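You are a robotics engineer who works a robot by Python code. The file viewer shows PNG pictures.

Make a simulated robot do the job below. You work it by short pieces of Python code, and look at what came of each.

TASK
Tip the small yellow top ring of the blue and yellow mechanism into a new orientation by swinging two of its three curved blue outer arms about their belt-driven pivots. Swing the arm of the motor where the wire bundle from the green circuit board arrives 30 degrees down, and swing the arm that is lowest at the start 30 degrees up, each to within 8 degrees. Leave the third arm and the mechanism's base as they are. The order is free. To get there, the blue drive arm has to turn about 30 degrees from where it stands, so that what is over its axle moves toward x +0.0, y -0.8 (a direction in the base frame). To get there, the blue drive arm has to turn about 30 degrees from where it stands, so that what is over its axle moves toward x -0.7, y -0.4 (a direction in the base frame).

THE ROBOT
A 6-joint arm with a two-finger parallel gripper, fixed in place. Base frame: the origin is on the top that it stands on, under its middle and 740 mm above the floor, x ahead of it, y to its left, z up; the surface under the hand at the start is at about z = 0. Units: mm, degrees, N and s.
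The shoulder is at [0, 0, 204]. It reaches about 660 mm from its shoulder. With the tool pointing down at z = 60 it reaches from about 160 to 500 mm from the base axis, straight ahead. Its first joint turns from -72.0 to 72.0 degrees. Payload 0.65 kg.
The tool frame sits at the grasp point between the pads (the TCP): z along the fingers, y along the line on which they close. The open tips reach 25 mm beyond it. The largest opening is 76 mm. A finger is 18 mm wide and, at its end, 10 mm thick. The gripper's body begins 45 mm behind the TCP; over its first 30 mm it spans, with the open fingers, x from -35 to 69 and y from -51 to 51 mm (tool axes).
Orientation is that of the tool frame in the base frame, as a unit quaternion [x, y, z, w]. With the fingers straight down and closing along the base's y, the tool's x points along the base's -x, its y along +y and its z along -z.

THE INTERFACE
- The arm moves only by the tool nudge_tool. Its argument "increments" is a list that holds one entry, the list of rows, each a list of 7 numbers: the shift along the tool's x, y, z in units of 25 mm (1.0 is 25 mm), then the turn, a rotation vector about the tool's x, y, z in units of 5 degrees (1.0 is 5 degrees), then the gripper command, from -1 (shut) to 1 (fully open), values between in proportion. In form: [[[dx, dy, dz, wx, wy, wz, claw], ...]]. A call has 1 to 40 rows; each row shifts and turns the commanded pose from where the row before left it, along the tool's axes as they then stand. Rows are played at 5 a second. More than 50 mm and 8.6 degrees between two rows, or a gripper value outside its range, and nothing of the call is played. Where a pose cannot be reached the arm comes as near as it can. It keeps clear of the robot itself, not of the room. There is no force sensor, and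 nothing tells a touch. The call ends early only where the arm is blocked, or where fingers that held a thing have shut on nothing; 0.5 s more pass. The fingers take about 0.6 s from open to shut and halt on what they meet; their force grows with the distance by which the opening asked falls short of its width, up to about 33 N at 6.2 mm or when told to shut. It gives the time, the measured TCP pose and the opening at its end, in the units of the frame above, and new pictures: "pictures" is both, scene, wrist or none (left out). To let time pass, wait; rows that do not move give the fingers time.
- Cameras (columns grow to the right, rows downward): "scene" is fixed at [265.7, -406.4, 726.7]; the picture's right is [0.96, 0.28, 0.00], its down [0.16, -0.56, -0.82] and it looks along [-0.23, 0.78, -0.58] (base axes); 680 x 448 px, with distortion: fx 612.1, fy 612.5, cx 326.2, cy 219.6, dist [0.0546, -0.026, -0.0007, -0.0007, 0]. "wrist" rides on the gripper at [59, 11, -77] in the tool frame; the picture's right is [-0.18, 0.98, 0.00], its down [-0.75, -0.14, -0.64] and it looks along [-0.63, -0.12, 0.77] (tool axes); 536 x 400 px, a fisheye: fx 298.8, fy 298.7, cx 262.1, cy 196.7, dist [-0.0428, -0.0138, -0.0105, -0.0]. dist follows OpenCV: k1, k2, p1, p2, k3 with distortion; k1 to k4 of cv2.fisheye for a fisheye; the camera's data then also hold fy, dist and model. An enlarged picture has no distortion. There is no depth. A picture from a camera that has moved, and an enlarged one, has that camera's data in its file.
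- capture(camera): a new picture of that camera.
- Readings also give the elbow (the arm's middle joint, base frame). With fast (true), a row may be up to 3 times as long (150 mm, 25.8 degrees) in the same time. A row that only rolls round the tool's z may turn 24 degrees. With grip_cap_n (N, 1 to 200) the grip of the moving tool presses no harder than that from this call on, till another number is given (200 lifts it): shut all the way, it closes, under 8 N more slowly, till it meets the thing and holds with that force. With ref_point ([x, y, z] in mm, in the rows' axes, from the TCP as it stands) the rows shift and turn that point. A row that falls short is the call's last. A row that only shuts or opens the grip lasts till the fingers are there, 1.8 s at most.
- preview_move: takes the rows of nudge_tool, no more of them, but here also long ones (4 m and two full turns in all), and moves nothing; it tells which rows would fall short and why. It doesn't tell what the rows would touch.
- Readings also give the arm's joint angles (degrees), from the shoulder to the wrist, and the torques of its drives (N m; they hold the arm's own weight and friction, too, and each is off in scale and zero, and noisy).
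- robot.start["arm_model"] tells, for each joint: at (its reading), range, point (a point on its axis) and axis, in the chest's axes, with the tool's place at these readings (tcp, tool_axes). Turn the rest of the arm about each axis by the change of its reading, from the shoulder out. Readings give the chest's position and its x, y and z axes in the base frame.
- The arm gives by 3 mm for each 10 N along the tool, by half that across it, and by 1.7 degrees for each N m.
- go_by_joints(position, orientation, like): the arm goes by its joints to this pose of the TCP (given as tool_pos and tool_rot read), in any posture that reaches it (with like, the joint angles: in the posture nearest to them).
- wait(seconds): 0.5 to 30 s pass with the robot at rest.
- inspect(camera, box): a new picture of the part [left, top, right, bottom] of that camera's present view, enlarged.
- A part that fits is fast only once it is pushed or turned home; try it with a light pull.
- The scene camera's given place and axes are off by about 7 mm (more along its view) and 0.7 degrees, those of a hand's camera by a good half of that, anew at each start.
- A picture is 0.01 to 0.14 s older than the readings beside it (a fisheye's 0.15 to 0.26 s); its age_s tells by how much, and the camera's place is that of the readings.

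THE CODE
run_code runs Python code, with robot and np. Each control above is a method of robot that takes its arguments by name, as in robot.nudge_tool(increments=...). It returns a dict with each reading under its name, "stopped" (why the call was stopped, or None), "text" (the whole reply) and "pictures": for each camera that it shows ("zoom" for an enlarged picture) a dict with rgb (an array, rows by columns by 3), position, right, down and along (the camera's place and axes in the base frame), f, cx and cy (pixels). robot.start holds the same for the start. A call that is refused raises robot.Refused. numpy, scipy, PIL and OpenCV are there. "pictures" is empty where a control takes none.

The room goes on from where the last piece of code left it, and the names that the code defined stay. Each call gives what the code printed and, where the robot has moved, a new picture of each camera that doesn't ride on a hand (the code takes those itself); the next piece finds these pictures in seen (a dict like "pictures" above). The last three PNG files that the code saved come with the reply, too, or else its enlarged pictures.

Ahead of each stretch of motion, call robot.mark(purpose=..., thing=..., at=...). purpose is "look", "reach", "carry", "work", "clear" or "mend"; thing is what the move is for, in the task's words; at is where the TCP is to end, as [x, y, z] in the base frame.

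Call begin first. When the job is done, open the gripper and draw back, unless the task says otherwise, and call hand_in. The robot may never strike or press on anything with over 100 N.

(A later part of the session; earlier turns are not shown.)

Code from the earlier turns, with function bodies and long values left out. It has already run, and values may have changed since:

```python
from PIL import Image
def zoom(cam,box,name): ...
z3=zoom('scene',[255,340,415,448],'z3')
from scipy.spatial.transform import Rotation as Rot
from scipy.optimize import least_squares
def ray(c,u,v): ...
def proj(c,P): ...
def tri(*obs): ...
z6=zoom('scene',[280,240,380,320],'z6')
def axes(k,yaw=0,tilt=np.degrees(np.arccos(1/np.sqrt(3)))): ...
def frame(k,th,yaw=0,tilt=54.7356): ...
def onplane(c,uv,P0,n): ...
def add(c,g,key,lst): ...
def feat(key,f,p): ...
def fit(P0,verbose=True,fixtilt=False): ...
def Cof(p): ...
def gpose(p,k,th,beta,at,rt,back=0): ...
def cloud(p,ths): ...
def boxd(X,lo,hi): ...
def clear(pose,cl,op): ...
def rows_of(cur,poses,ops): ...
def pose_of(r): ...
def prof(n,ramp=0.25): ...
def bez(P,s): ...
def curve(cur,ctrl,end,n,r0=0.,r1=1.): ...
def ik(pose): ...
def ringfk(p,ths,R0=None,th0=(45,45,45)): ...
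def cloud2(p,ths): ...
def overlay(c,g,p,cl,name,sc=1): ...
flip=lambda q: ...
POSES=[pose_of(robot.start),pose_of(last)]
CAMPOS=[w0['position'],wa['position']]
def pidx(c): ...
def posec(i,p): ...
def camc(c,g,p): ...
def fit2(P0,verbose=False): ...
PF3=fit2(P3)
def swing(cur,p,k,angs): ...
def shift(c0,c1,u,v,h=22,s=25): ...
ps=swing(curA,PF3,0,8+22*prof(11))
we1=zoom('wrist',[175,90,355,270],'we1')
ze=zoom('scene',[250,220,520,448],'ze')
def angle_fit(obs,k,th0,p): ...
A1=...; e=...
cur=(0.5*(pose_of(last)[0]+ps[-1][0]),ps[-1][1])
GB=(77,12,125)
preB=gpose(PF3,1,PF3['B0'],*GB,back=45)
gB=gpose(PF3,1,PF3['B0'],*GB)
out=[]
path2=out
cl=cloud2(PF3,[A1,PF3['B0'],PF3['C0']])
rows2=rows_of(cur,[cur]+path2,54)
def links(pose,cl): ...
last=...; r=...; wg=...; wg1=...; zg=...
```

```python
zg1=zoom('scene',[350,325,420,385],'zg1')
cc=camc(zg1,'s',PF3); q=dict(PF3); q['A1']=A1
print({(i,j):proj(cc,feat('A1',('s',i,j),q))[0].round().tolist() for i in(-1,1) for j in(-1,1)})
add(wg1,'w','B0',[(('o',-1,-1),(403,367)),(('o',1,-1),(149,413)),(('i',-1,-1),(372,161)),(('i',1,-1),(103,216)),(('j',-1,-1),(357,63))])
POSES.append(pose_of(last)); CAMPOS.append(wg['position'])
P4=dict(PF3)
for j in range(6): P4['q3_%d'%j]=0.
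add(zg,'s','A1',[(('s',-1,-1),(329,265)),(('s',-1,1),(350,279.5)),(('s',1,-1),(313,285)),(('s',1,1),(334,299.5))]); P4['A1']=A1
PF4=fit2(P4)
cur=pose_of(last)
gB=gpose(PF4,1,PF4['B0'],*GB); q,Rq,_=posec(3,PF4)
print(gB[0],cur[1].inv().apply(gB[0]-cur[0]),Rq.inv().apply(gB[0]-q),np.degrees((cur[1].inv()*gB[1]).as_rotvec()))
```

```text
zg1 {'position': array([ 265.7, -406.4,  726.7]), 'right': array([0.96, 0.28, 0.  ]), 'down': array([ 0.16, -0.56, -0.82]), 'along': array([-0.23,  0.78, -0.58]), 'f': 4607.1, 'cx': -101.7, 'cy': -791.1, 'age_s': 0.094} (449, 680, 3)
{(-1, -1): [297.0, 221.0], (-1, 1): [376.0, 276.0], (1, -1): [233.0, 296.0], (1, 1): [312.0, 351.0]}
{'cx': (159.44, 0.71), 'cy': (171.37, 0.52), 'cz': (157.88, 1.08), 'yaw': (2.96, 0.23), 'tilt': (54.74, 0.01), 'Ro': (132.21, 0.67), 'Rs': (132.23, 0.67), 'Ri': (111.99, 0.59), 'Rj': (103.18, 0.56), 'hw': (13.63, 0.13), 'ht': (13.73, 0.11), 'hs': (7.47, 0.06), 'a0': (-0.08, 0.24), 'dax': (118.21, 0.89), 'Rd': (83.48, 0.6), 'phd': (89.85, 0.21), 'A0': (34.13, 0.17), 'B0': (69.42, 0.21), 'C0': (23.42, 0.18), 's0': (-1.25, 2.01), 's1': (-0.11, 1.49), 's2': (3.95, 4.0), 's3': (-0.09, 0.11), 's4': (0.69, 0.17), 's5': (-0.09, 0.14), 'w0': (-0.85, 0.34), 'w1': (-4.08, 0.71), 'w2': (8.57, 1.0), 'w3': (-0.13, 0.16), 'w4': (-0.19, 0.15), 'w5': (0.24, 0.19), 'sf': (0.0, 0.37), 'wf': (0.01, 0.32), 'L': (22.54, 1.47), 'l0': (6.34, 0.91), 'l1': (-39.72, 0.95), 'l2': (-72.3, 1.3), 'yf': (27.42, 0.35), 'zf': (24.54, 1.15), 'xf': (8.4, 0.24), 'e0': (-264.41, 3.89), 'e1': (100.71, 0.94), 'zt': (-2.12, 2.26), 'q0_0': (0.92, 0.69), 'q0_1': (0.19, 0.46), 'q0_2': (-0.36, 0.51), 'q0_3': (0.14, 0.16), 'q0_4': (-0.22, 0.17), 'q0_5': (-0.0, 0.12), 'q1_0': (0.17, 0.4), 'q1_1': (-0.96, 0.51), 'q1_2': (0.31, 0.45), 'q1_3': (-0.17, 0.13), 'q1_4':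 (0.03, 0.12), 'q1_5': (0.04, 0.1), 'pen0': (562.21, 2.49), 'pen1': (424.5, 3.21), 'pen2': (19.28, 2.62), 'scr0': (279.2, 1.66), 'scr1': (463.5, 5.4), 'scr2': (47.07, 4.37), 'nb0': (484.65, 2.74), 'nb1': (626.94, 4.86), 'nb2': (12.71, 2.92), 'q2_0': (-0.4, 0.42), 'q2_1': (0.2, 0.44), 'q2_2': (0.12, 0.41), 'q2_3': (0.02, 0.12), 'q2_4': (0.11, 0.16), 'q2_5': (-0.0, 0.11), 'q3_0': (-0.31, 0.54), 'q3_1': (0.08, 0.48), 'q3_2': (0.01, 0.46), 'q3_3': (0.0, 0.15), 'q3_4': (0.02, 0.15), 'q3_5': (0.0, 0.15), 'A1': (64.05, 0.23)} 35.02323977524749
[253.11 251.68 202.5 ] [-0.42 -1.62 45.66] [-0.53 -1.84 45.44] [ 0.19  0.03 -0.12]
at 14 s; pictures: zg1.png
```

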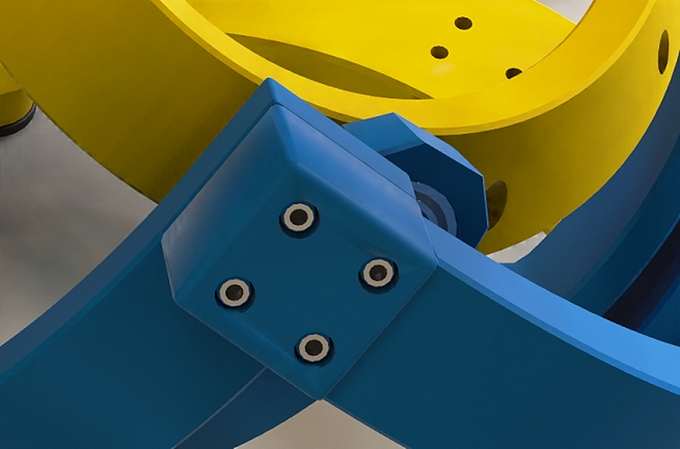

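```python
robot.mark(purpose="reach",thing="blue outer arm that is lowest at the start",at=[float(v) for v in gB[0]])
r=robot.nudge_tool(increments=[rows_of(cur,curve(cur,[],gB,5),[52,49,46,44,44])]); print(r['text']); last=r
cur=pose_of(last); a,r_,t=frame(1,PF4['B0'],PF4['yaw'])
print([np.array([a,r_,t])@(cur[0]+cur[1].apply([x,0,25])-Cof(PF4)) for x in(9,0,-9)])
wh=robot.capture(camera='wrist')['pictures']['wrist']
Image.fromarray(wh['rgb']).resize((1072,800),Image.BICUBIC).save('wh.png')
wh1=zoom('wrist',[175,90,355,270],'wh1')
cc=camc(wh1,'w',PF4)
for f in 'oij':
    print(f,{(i,j):proj(cc,feat('B0',(f,i,j),PF4))[0].round().tolist() for i in(-1,1) for j in(-1,1)})
```

```text
t: 15.1
tool_pos: [252.7, 253.6, 200.9]
tool_rot: [-0.449, 0.782, 0.409, -0.137]
grip_width: 44.0
joint angles: [-25.5, 30.3, 0.0, 111.0, 48.8, 107.6, -26.2]
joint torques: [-0.81, -5.96, 0.01, -2.92, 0.37, 0.04, 0.05]
elbow: [92.5, 41.0, 376.4]
joints allow a turn about the tool's z of: [190.0, -140.0]
chest position: [-0.4, 0.6, 204.1]
chest axes: [[1.0, 0.0, 0.0], [0.0, 1.0, 0.0], [0.0, 0.0, 1.0]]
[array([ 12.45, 116.88,   0.53]), array([ 14.44, 125.66,   0.51]), array([ 16.44, 134.43,   0.5 ])]
wh1 {'position': array([259.5, 167. , 248.1]), 'right': array([-0.48,  0.41,  0.78]), 'down': array([0.88, 0.25, 0.41]), 'along': array([-0.02,  0.88, -0.47]), 'f': 813.8, 'cx': 258.5, 'cy': 320.8, 'age_s': 0.176} (536, 536, 3)
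o {(-1, -1): [420.0, 324.0], (-1, 1): [393.0, 230.0], (1, -1): [167.0, 359.0], (1, 1): [195.0, 260.0]}
i {(-1, -1): [400.0, 136.0], (-1, 1): [375.0, 78.0], (1, -1): [119.0, 183.0], (1, 1): [161.0, 117.0]}
j {(-1, -1): [389.0, 39.0], (-1, 1): [367.0, 4.0], (1, -1): [94.0, 94.0], (1, 1): [144.0, 46.0]}
at 15 s; pictures: scene, wh.png, wh1.png
```

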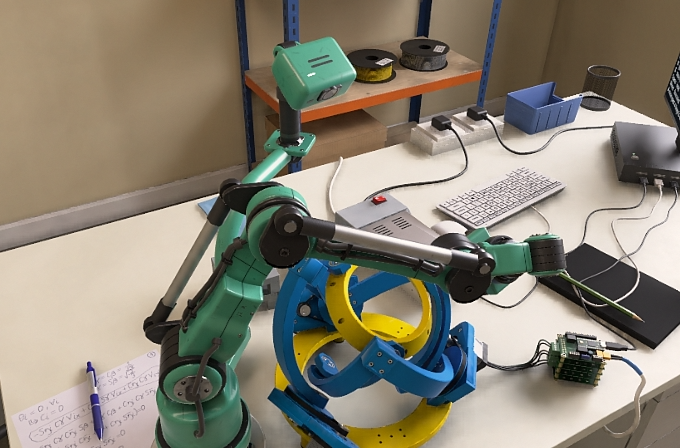

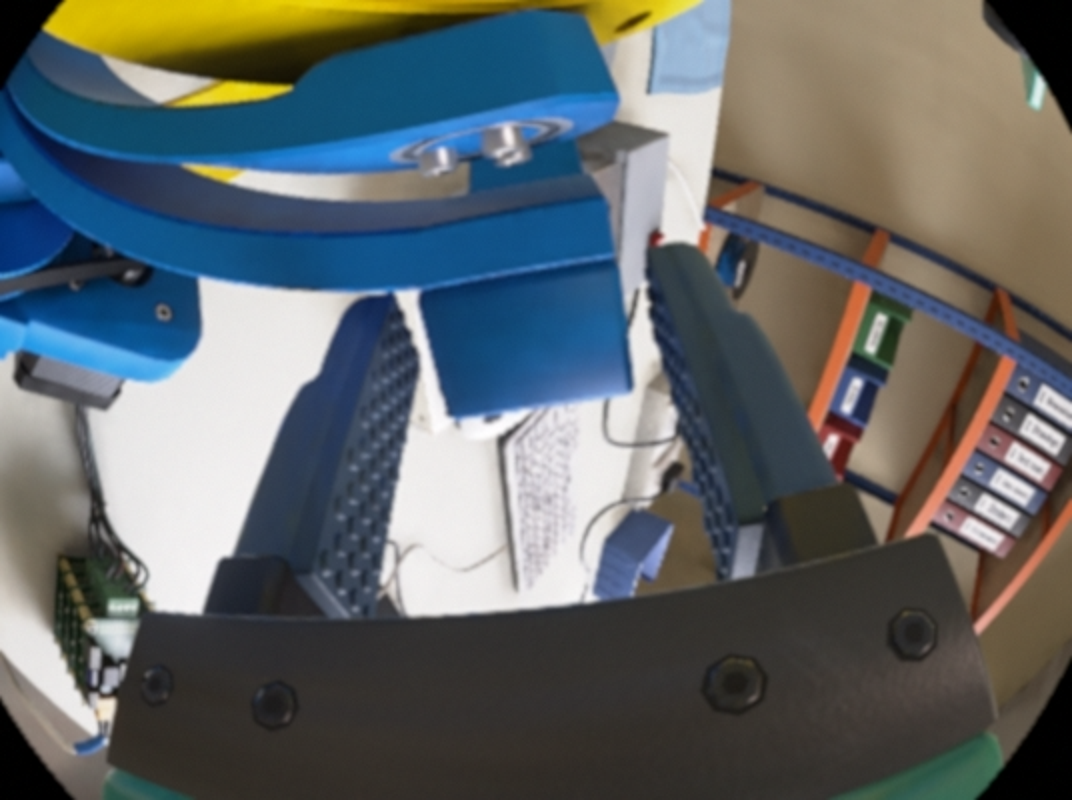

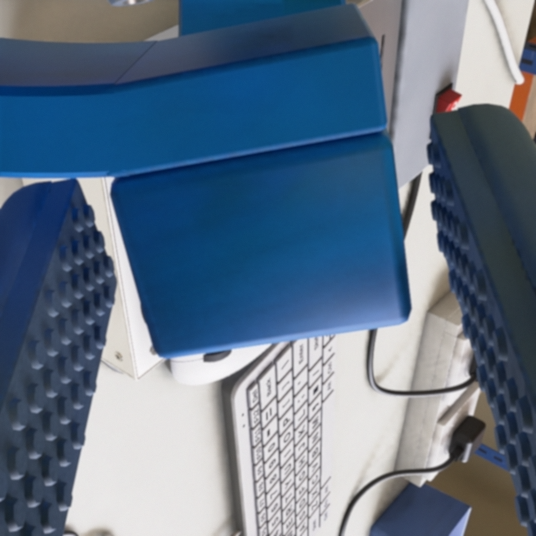

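```python
r=robot.nudge_tool(increments=[[[0,0,0,0,0,0,-1]]],grip_cap_n=15); print(r['text']); last=r
if 25<r['grip_width']<33 and not r['stopped']:
    curB=pose_of(last)
    robot.mark(purpose="work",thing="blue outer arm that is lowest at the start",at=[float(v) for v in swing(curB,PF4,1,[-30])[0][0]])
    ps=swing(curB,PF4,1,-8*prof(5))
    r=robot.nudge_tool(increments=[rows_of(curB,ps,0)])
    print(r['text']); last=r; print(ps[-1][0],ps[-1][1].as_quat().round(3).tolist())
wi1=zoom('wrist',[175,90,355,270],'wi1')
zi=zoom('scene',[250,220,520,448],'zi')
zi3=zoom('scene',[255,340,415,448],'zi3')
print([shift(z3,zi3,*uv) for uv in[(575,400),(188,59),(60,240),(312,245)]])
print([shift(zg,zi,*uv,h=14) for uv in[(180,178),(332,282),(530,265),(375,218),(140,170)]])
```

```text
t: 16.4
tool_pos: [252.7, 253.2, 200.4]
tool_rot: [-0.449, 0.783, 0.41, -0.136]
grip_width: 28.8
joint angles: [-25.4, 30.3, 0.0, 111.0, 48.8, 107.7, -26.2]
joint torques: [-0.29, -6.61, 0.08, -3.11, 0.35, 0.08, 0.01]
elbow: [92.5, 41.0, 376.4]
joints allow a turn about the tool's z of: [190.0, -140.0]
chest position: [-0.4, 0.6, 204.1]
chest axes: [[1.0, 0.0, 0.0], [0.0, 1.0, 0.0], [0.0, 0.0, 1.0]]
t: 17.7
tool_pos: [241.0, 257.1, 215.4]
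tool_rot: [-0.502, 0.757, 0.406, -0.104]
grip_width: 28.7
joint angles: [-27.2, 25.6, 0.0, 107.8, 47.5, 105.6, -33.0]
joint torques: [-0.75, -6.64, -0.16, -3.14, 0.43, 0.28, -0.05]
elbow: [78.8, 39.6, 385.6]
joints allow a turn about the tool's z of: [200.0, -130.0]
chest position: [-0.4, 0.6, 204.1]
chest axes: [[1.0, 0.0, 0.0], [0.0, 1.0, 0.0], [0.0, 0.0, 1.0]]
[241.21 257.2  213.99] [-0.503, 0.756, 0.406, -0.101]
wi1 {'position': array([250.2, 169. , 258.2]), 'right': array([-0.58,  0.32,  0.75]), 'down': array([0.81, 0.28, 0.5 ]), 'along': array([-0.05,  0.9 , -0.43]), 'f': 813.8, 'cx': 258.5, 'cy': 320.8, 'age_s': 0.162} (536, 536, 3)
zi {'position': array([ 265.7, -406.4,  726.7]), 'right': array([0.96, 0.28, 0.  ]), 'down': array([ 0.16, -0.56, -0.82]), 'along': array([-0.23,  0.78, -0.58]), 'f': 1214.5, 'cx': 224.0, 'cy': -0.9, 'age_s': 0.098} (449, 680, 3)
zi3 {'position': array([ 265.7, -406.4,  726.7]), 'right': array([0.96, 0.28, 0.  ]), 'down': array([ 0.16, -0.56, -0.82]), 'along': array([-0.23,  0.78, -0.58]), 'f': 2572.9, 'cx': 302.9, 'cy': -504.5, 'age_s': 0.098} (449, 680, 3)
[(0, 0, 0.99), (0, 0, 0.97), (0, 0, 1.0), (0, 0, 0.99)]
[(0, 0, 0.98), (0, 0, 0.95), (0, 0, 1.0), (0, 0, 0.87), (0, 0, 0.93)]
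at 18 s; pictures: scene, wi1.png, zi.png, zi3.png
```

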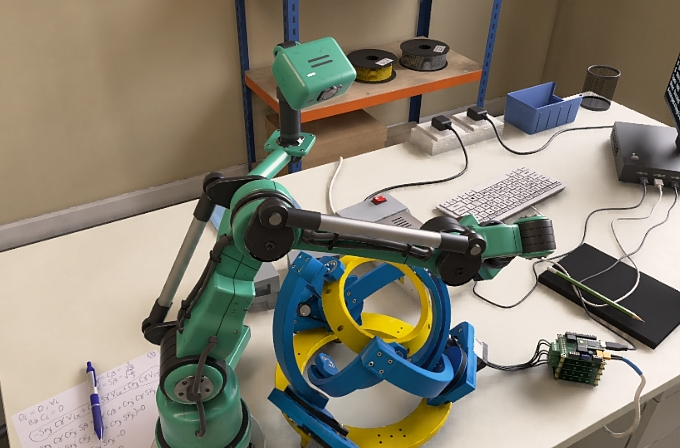

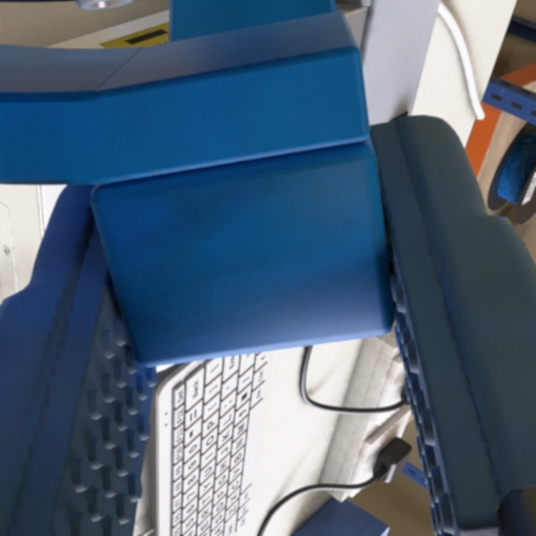

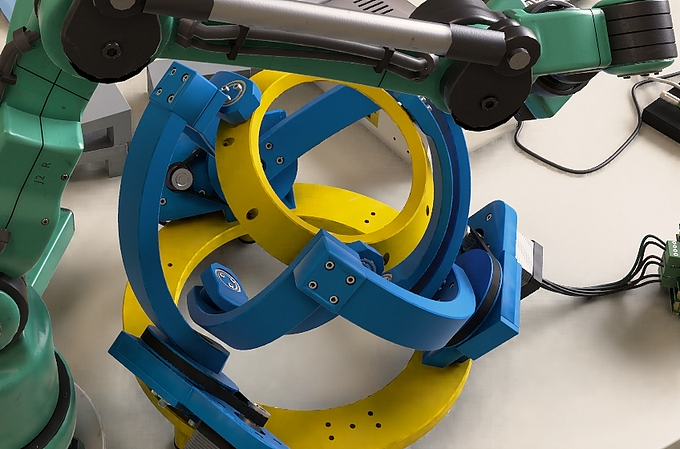

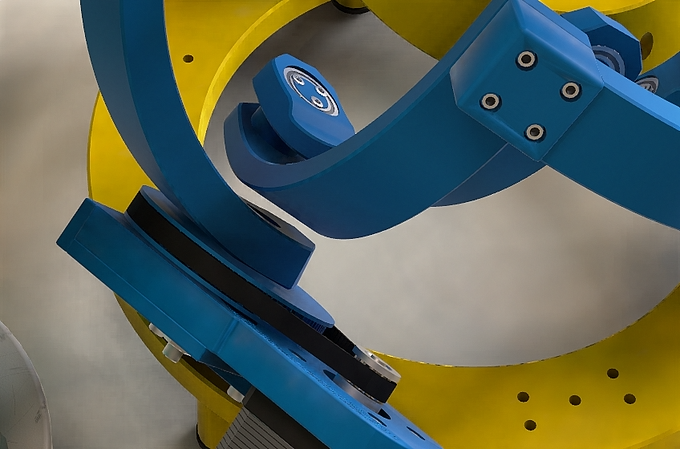

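```python
c8=swing(curB,PF4,1,[-8])[0]
ps=swing(curB,PF4,1,-8-22*prof(11))
r=robot.nudge_tool(increments=[rows_of(c8,ps,0)])
print(r['text']); last=r; print(ps[-1][0],ps[-1][1].as_quat().round(3).tolist())
wj=robot.capture(camera='wrist')['pictures']['wrist']
Image.fromarray(wj['rgb']).resize((1072,800),Image.BICUBIC).save('wj.png')
wj1=zoom('wrist',[175,90,355,270],'wj1')
zj=zoom('scene',[250,220,520,448],'zj')
print([shift(zg,zj,*uv,h=14) for uv in[(180,178),(332,282),(530,265),(352,425),(140,170)]])
```

```text
t: 20.2
tool_pos: [201.9, 259.3, 246.9]
tool_rot: [-0.639, 0.666, 0.384, -0.003]
grip_width: 28.1
joint angles: [-31.5, 10.6, 0.0, 100.5, 44.5, 99.1, -52.4]
joint torques: [-0.1, -5.57, 0.03, -3.03, 0.37, 0.31, -0.07]
elbow: [29.9, 18.1, 402.6]
joints allow a turn about the tool's z of: [220.0, -120.0]
chest position: [-0.4, 0.6, 204.1]
chest axes: [[1.0, 0.0, 0.0], [0.0, 1.0, 0.0], [0.0, 0.0, 1.0]]
[202.61 258.8  245.59] [-0.639, 0.666, 0.386, -0.002]
wj1 {'position': array([219.9, 167.8, 278.3]), 'right': array([-0.8 ,  0.05,  0.6 ]), 'down': array([0.58, 0.33, 0.75]), 'along': array([-0.16,  0.94, -0.29]), 'f': 813.8, 'cx': 258.5, 'cy': 320.8, 'age_s': 0.164} (536, 536, 3)
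zj {'position': array([ 265.7, -406.4,  726.7]), 'right': array([0.96, 0.28, 0.  ]), 'down': array([ 0.16, -0.56, -0.82]), 'along': array([-0.23,  0.78, -0.58]), 'f': 1214.5, 'cx': 224.0, 'cy': -0.9, 'age_s': 0.067} (449, 680, 3)
[(0, 0, 0.94), (0, 0, 0.78), (0, 0, 1.0), (0, 0, 1.0), (24, 5, 0.44)]
at 20 s; pictures: scene, wj.png, wj1.png, zj.png
```

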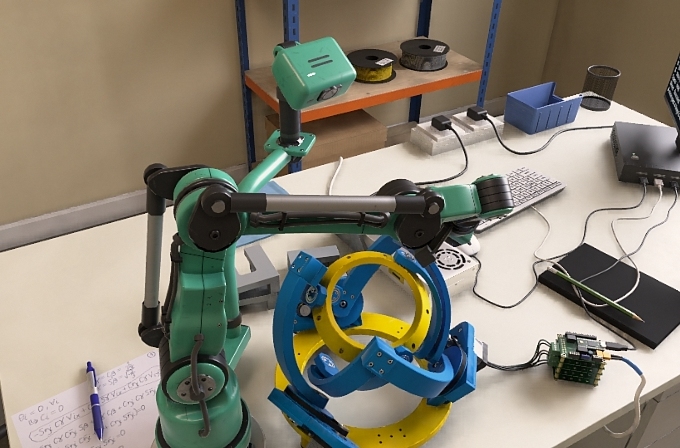

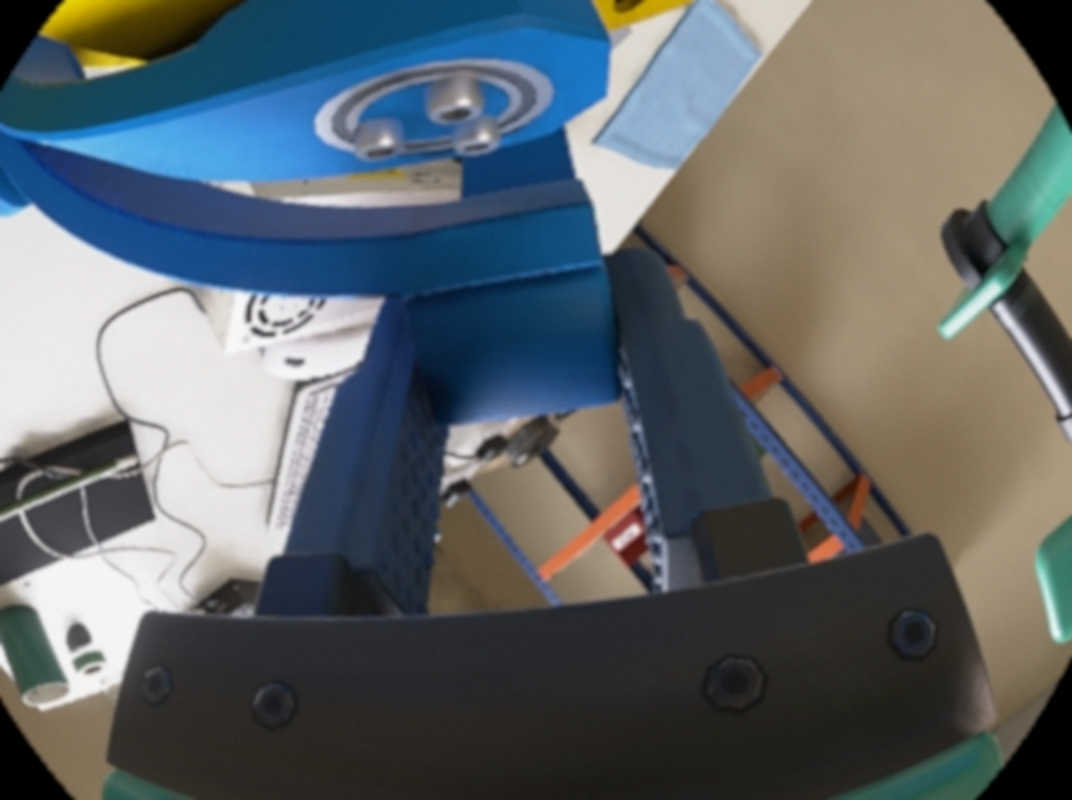

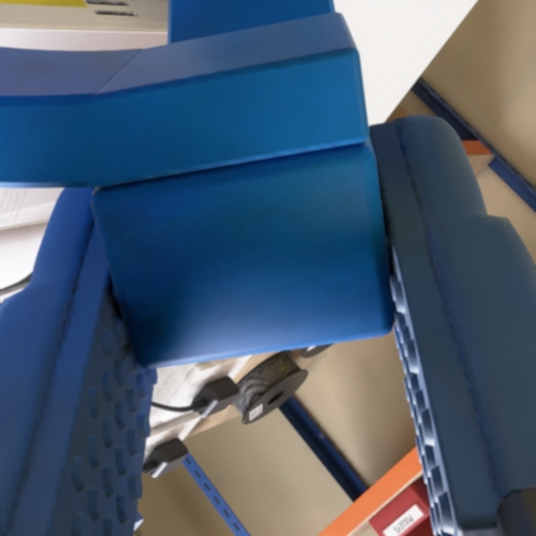

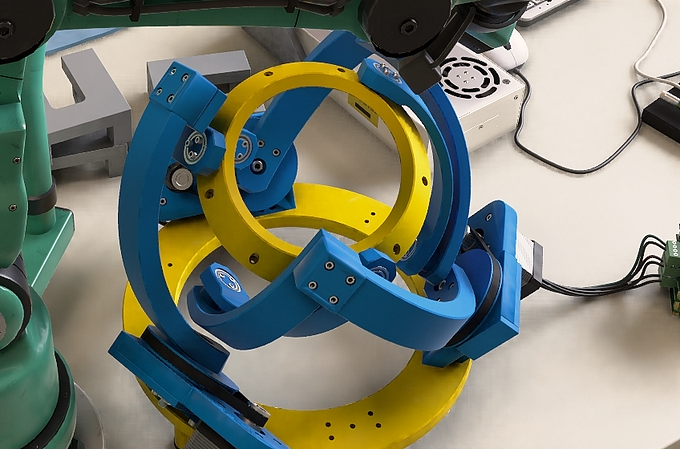

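```python
B1,e=angle_fit([(wj1,'w',('o',-1,-1),(393,332)),(wj1,'w',('o',1,-1),(139,369)),(wj1,'w',('i',-1,-1),(370,142)),(wj1,'w',('i',1,-1),(92,189)),(wj1,'w',('j',-1,-1),(358,47))],1,39,PF4)
print(B1,B1-PF4['B0'],e)
cur=pose_of(last); cl=cloud2(PF4,[PF4['A1'],B1,PF4['C0']])
zt=cur[1].apply([0,0,1]); end=(cur[0]-zt*75+np.array([0,10,45]),cur[1])
path3=curve(cur,[cur[0]-zt*50],end,8); ops=[56,58,62,68,74,76,76,76]
for q,op in zip(path3,ops): print(q[0],ik(q),clear(q,cl,op))
pv=robot.preview_move(increments=[rows_of(cur,path3,ops)])['text']; print(pv)
if abs(B1-PF4['B0']+30)<2.5 and pv.startswith('every'):
    robot.mark(purpose="clear",thing="blue outer arm that is lowest at the start",at=[float(v) for v in end[0]])
    r=robot.nudge_tool(increments=[[[0,0,0,0,0,0,56/38-1]]+rows_of(cur,path3,ops)]); print(r['text']); last=r
    zk=zoom('scene',[250,220,520,448],'zk')
    zk1=zoom('scene',[355,210,435,275],'zk1')
    zk2=zoom('scene',[280,240,380,320],'zk2')
    q=dict(PF4); q['B1']=B1; cc=camc(zk1,'s',PF4)
    for f in 'oij': print(f,{(i,j):proj(cc,feat('B1',(f,i,j),q))[0].round().tolist() for i in(-1,1) for j in(-1,1)})
```

```text
39.54002572198368 -29.881981456134554 0.3446412125414083
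[203.95 257.21 249.9 ] [-31.  11. 100.  44.  99. -53.] {'A': (136.5, 91), 'B': (9.0, 45), 'C': (111.8, 69), 'core': (32.7, 23)}
[209.82 251.45 259.43] [-30.  11.  97.  44. 100. -54.] {'A': (140.2, 95), 'B': (12.5, 58), 'C': (114.3, 76), 'core': (33.5, 35)}
[217.04 244.88 273.47] [-28.  11.  93.  44. 101. -55.] {'A': (148.0, 105), 'B': (15.1, 75), 'C': (116.8, 88), 'core': (36.6, 52)}
[223.57 239.57 289.02] [-27.  12.  88.  44. 102. -56.] {'A': (158.6, 113), 'B': (26.0, 92), 'C': (120.1, 102), 'core': (46.5, 69)}
[229.42 235.52 306.1 ] [-26.  14.  83.  44. 103. -57.] {'A': (172.0, 126), 'B': (41.2, 109), 'C': (126.4, 117), 'core': (60.4, 86)}
[234.57 232.73 324.69] [-25.  16.  77.  44. 103. -57.] {'A': (182.8, 141), 'B': (57.9, 126), 'C': (136.9, 132), 'core': (75.4, 103)}
[237.98 231.46 339.62] [-25.  18.  72.  43. 104. -57.] {'A': (189.8, 153), 'B': (71.5, 139), 'C': (146.9, 144), 'core': (87.6, 117)}
[239.03 231.2  344.77] [-25.  19.  70.  43. 104. -58.] {'A': (192.5, 158), 'B': (76.2, 143), 'C': (150.5, 149), 'core': (91.9, 121)}
every row is in reach
t: 22.8
tool_pos: [241.5, 230.4, 345.0]
tool_rot: [-0.639, 0.666, 0.384, -0.003]
grip_width: 73.8
joint angles: [-24.3, 19.7, 0.0, 69.6, 43.3, 104.1, -57.7]
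joint torques: [-0.78, -5.55, -0.01, -2.98, 0.37, 0.05, 0.05]
elbow: [59.2, 27.2, 391.9]
joints allow a turn about the tool's z of: [230.0, -110.0]
chest position: [-0.4, 0.6, 204.1]
chest axes: [[1.0, 0.0, 0.0], [0.0, 1.0, 0.0], [0.0, 0.0, 1.0]]
zk {'position': array([ 265.7, -406.4,  726.7]), 'right': array([0.96, 0.28, 0.  ]), 'down': array([ 0.16, -0.56, -0.82]), 'along': array([-0.23,  0.78, -0.58]), 'f': 1214.5, 'cx': 224.0, 'cy': -0.9, 'age_s': 0.087} (449, 680, 3)
zk1 {'position': array([ 265.7, -406.4,  726.7]), 'right': array([0.96, 0.28, 0.  ]), 'down': array([ 0.16, -0.56, -0.82]), 'along': array([-0.23,  0.78, -0.58]), 'f': 4231.5, 'cx': -135.2, 'cy': 66.3, 'age_s': 0.087} (449, 680, 3)
zk2 {'position': array([ 265.7, -406.4,  726.7]), 'right': array([0.96, 0.28, 0.  ]), 'down': array([ 0.16, -0.56, -0.82]), 'along': array([-0.23,  0.78, -0.58]), 'f': 3442.2, 'cx': 318.5, 'cy': -114.6, 'age_s': 0.087} (449, 680, 3)
o {(-1, -1): [441.0, 81.0], (-1, 1): [389.0, 83.0], (1, -1): [558.0, 153.0], (1, 1): [503.0, 152.0]}
i {(-1, -1): [392.0, 173.0], (-1, 1): [341.0, 172.0], (1, -1): [509.0, 245.0], (1, 1): [455.0, 241.0]}
j {(-1, -1): [370.0, 214.0], (-1, 1): [320.0, 211.0], (1, -1): [488.0, 285.0], (1, 1): [434.0, 280.0]}
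at 23 s; pictures: scene, zk.png, zk1.png, zk2.png
```

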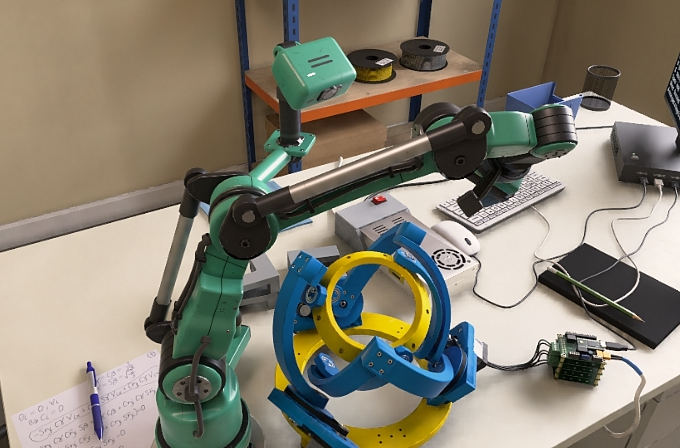

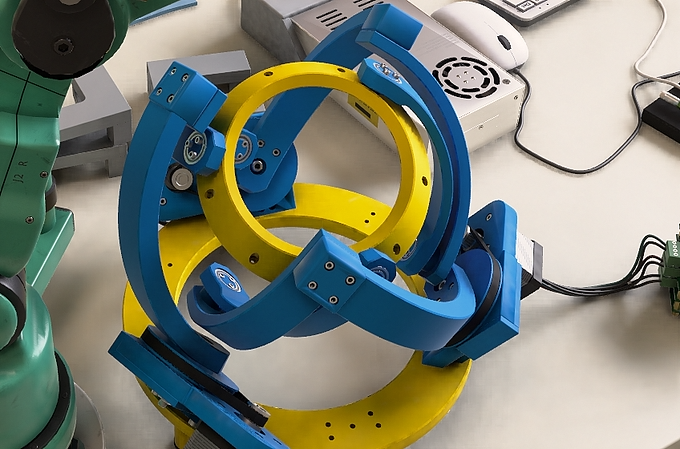

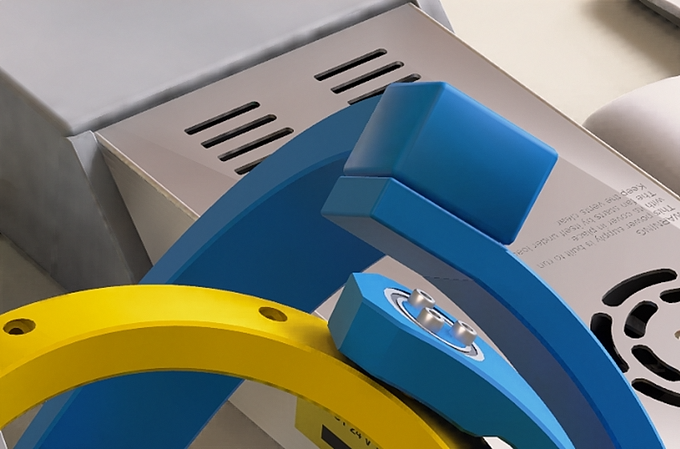

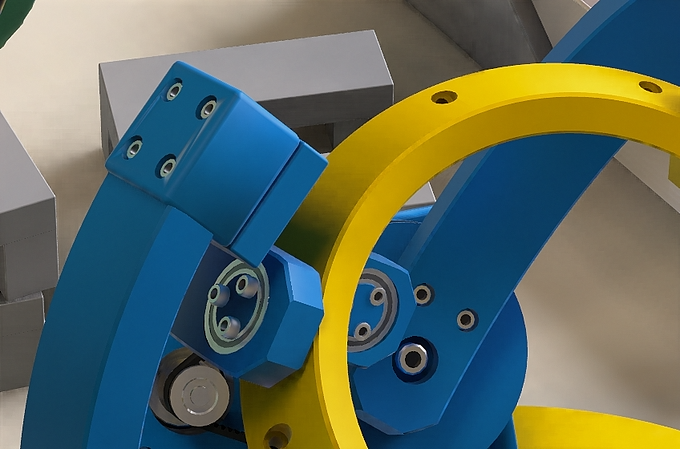

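```python
B2,e=angle_fit([(zk1,'s',('o',-1,-1),(443,81)),(zk1,'s',('o',-1,1),(389,82)),(zk1,'s',('o',1,-1),(559,153)),(zk1,'s',('i',1,-1),(509,246)),(zk1,'s',('j',-1,-1),(369,216)),(zk1,'s',('j',-1,1),(321,213))],1,39,PF4)
print('low arm',B2-PF4['B0'],e)
zl=zoom('scene',[350,325,420,385],'zl'); zl1=zoom('scene',[355,210,435,275],'zl1'); zl3=zoom('scene',[255,340,415,448],'zl3')
A2,e=angle_fit([(zg1,'s',('s',-1,-1),(298,217)),(zg1,'s',('s',-1,1),(378,272)),(zg1,'s',('s',1,-1),(234,292)),(zg1,'s',('s',1,1),(314,347))],0,64,PF4)
print('wired arm',A2-PF4['A0'],e,'since release',shift(zg1,zl,298,217),shift(zg1,zl,314,347))
print('low arm since',shift(zk1,zl1,559,153))
print('third arm',shift(z6,zk2,173,92),shift(z6,zk2,167,167),'base',shift(z6,zk2,200,395),[shift(z3,zl3,*uv) for uv in[(575,400),(188,59),(60,240)]])
```

```text
low arm -29.82023202021945 0.19932225228456912
zl {'position': array([ 265.7, -406.4,  726.7]), 'right': array([0.96, 0.28, 0.  ]), 'down': array([ 0.16, -0.56, -0.82]), 'along': array([-0.23,  0.78, -0.58]), 'f': 4607.1, 'cx': -101.7, 'cy': -791.1, 'age_s': 0.087} (449, 680, 3)
zl1 {'position': array([ 265.7, -406.4,  726.7]), 'right': array([0.96, 0.28, 0.  ]), 'down': array([ 0.16, -0.56, -0.82]), 'along': array([-0.23,  0.78, -0.58]), 'f': 4231.5, 'cx': -135.2, 'cy': 66.3, 'age_s': 0.087} (449, 680, 3)
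zl3 {'position': array([ 265.7, -406.4,  726.7]), 'right': array([0.96, 0.28, 0.  ]), 'down': array([ 0.16, -0.56, -0.82]), 'along': array([-0.23,  0.78, -0.58]), 'f': 2572.9, 'cx': 302.9, 'cy': -504.5, 'age_s': 0.087} (449, 680, 3)
wired arm 29.885734712577545 0.1465231285293906 since release (-1, 1, 0.96) (-1, 1, 0.97)
low arm since (0, 0, 1.0)
third arm (0, 0, 0.97) (0, 0, 0.93) base (0, 0, 0.67) [(0, 0, 0.99), (0, 0, 0.94), (0, 0, 1.0)]
at 23 s; pictures: zl.png, zl1.png, zl3.png
```

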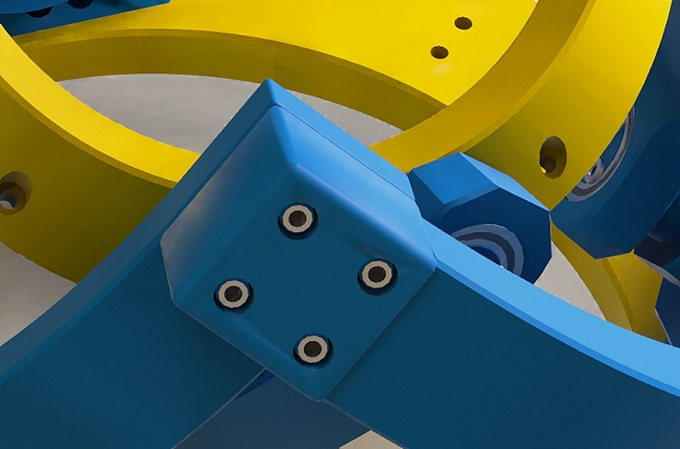

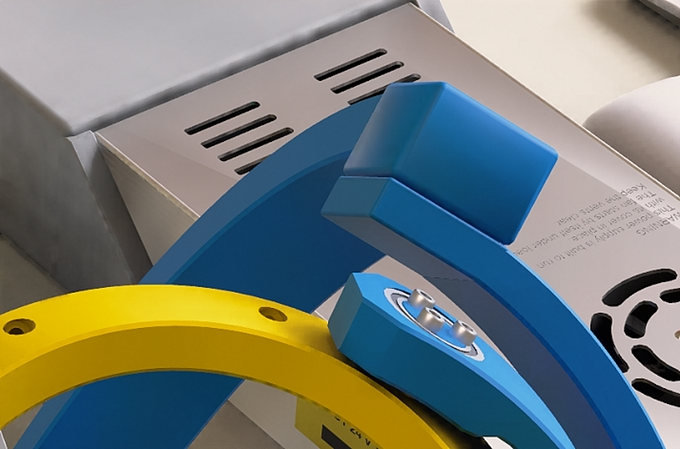

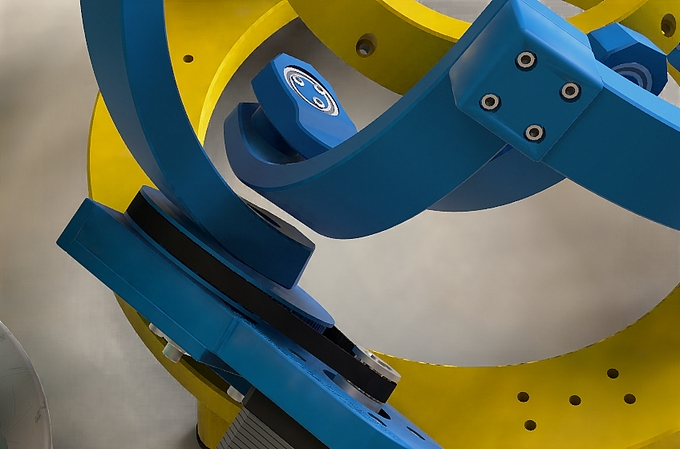

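Request:
hand_in()

```text
Handed in.
```

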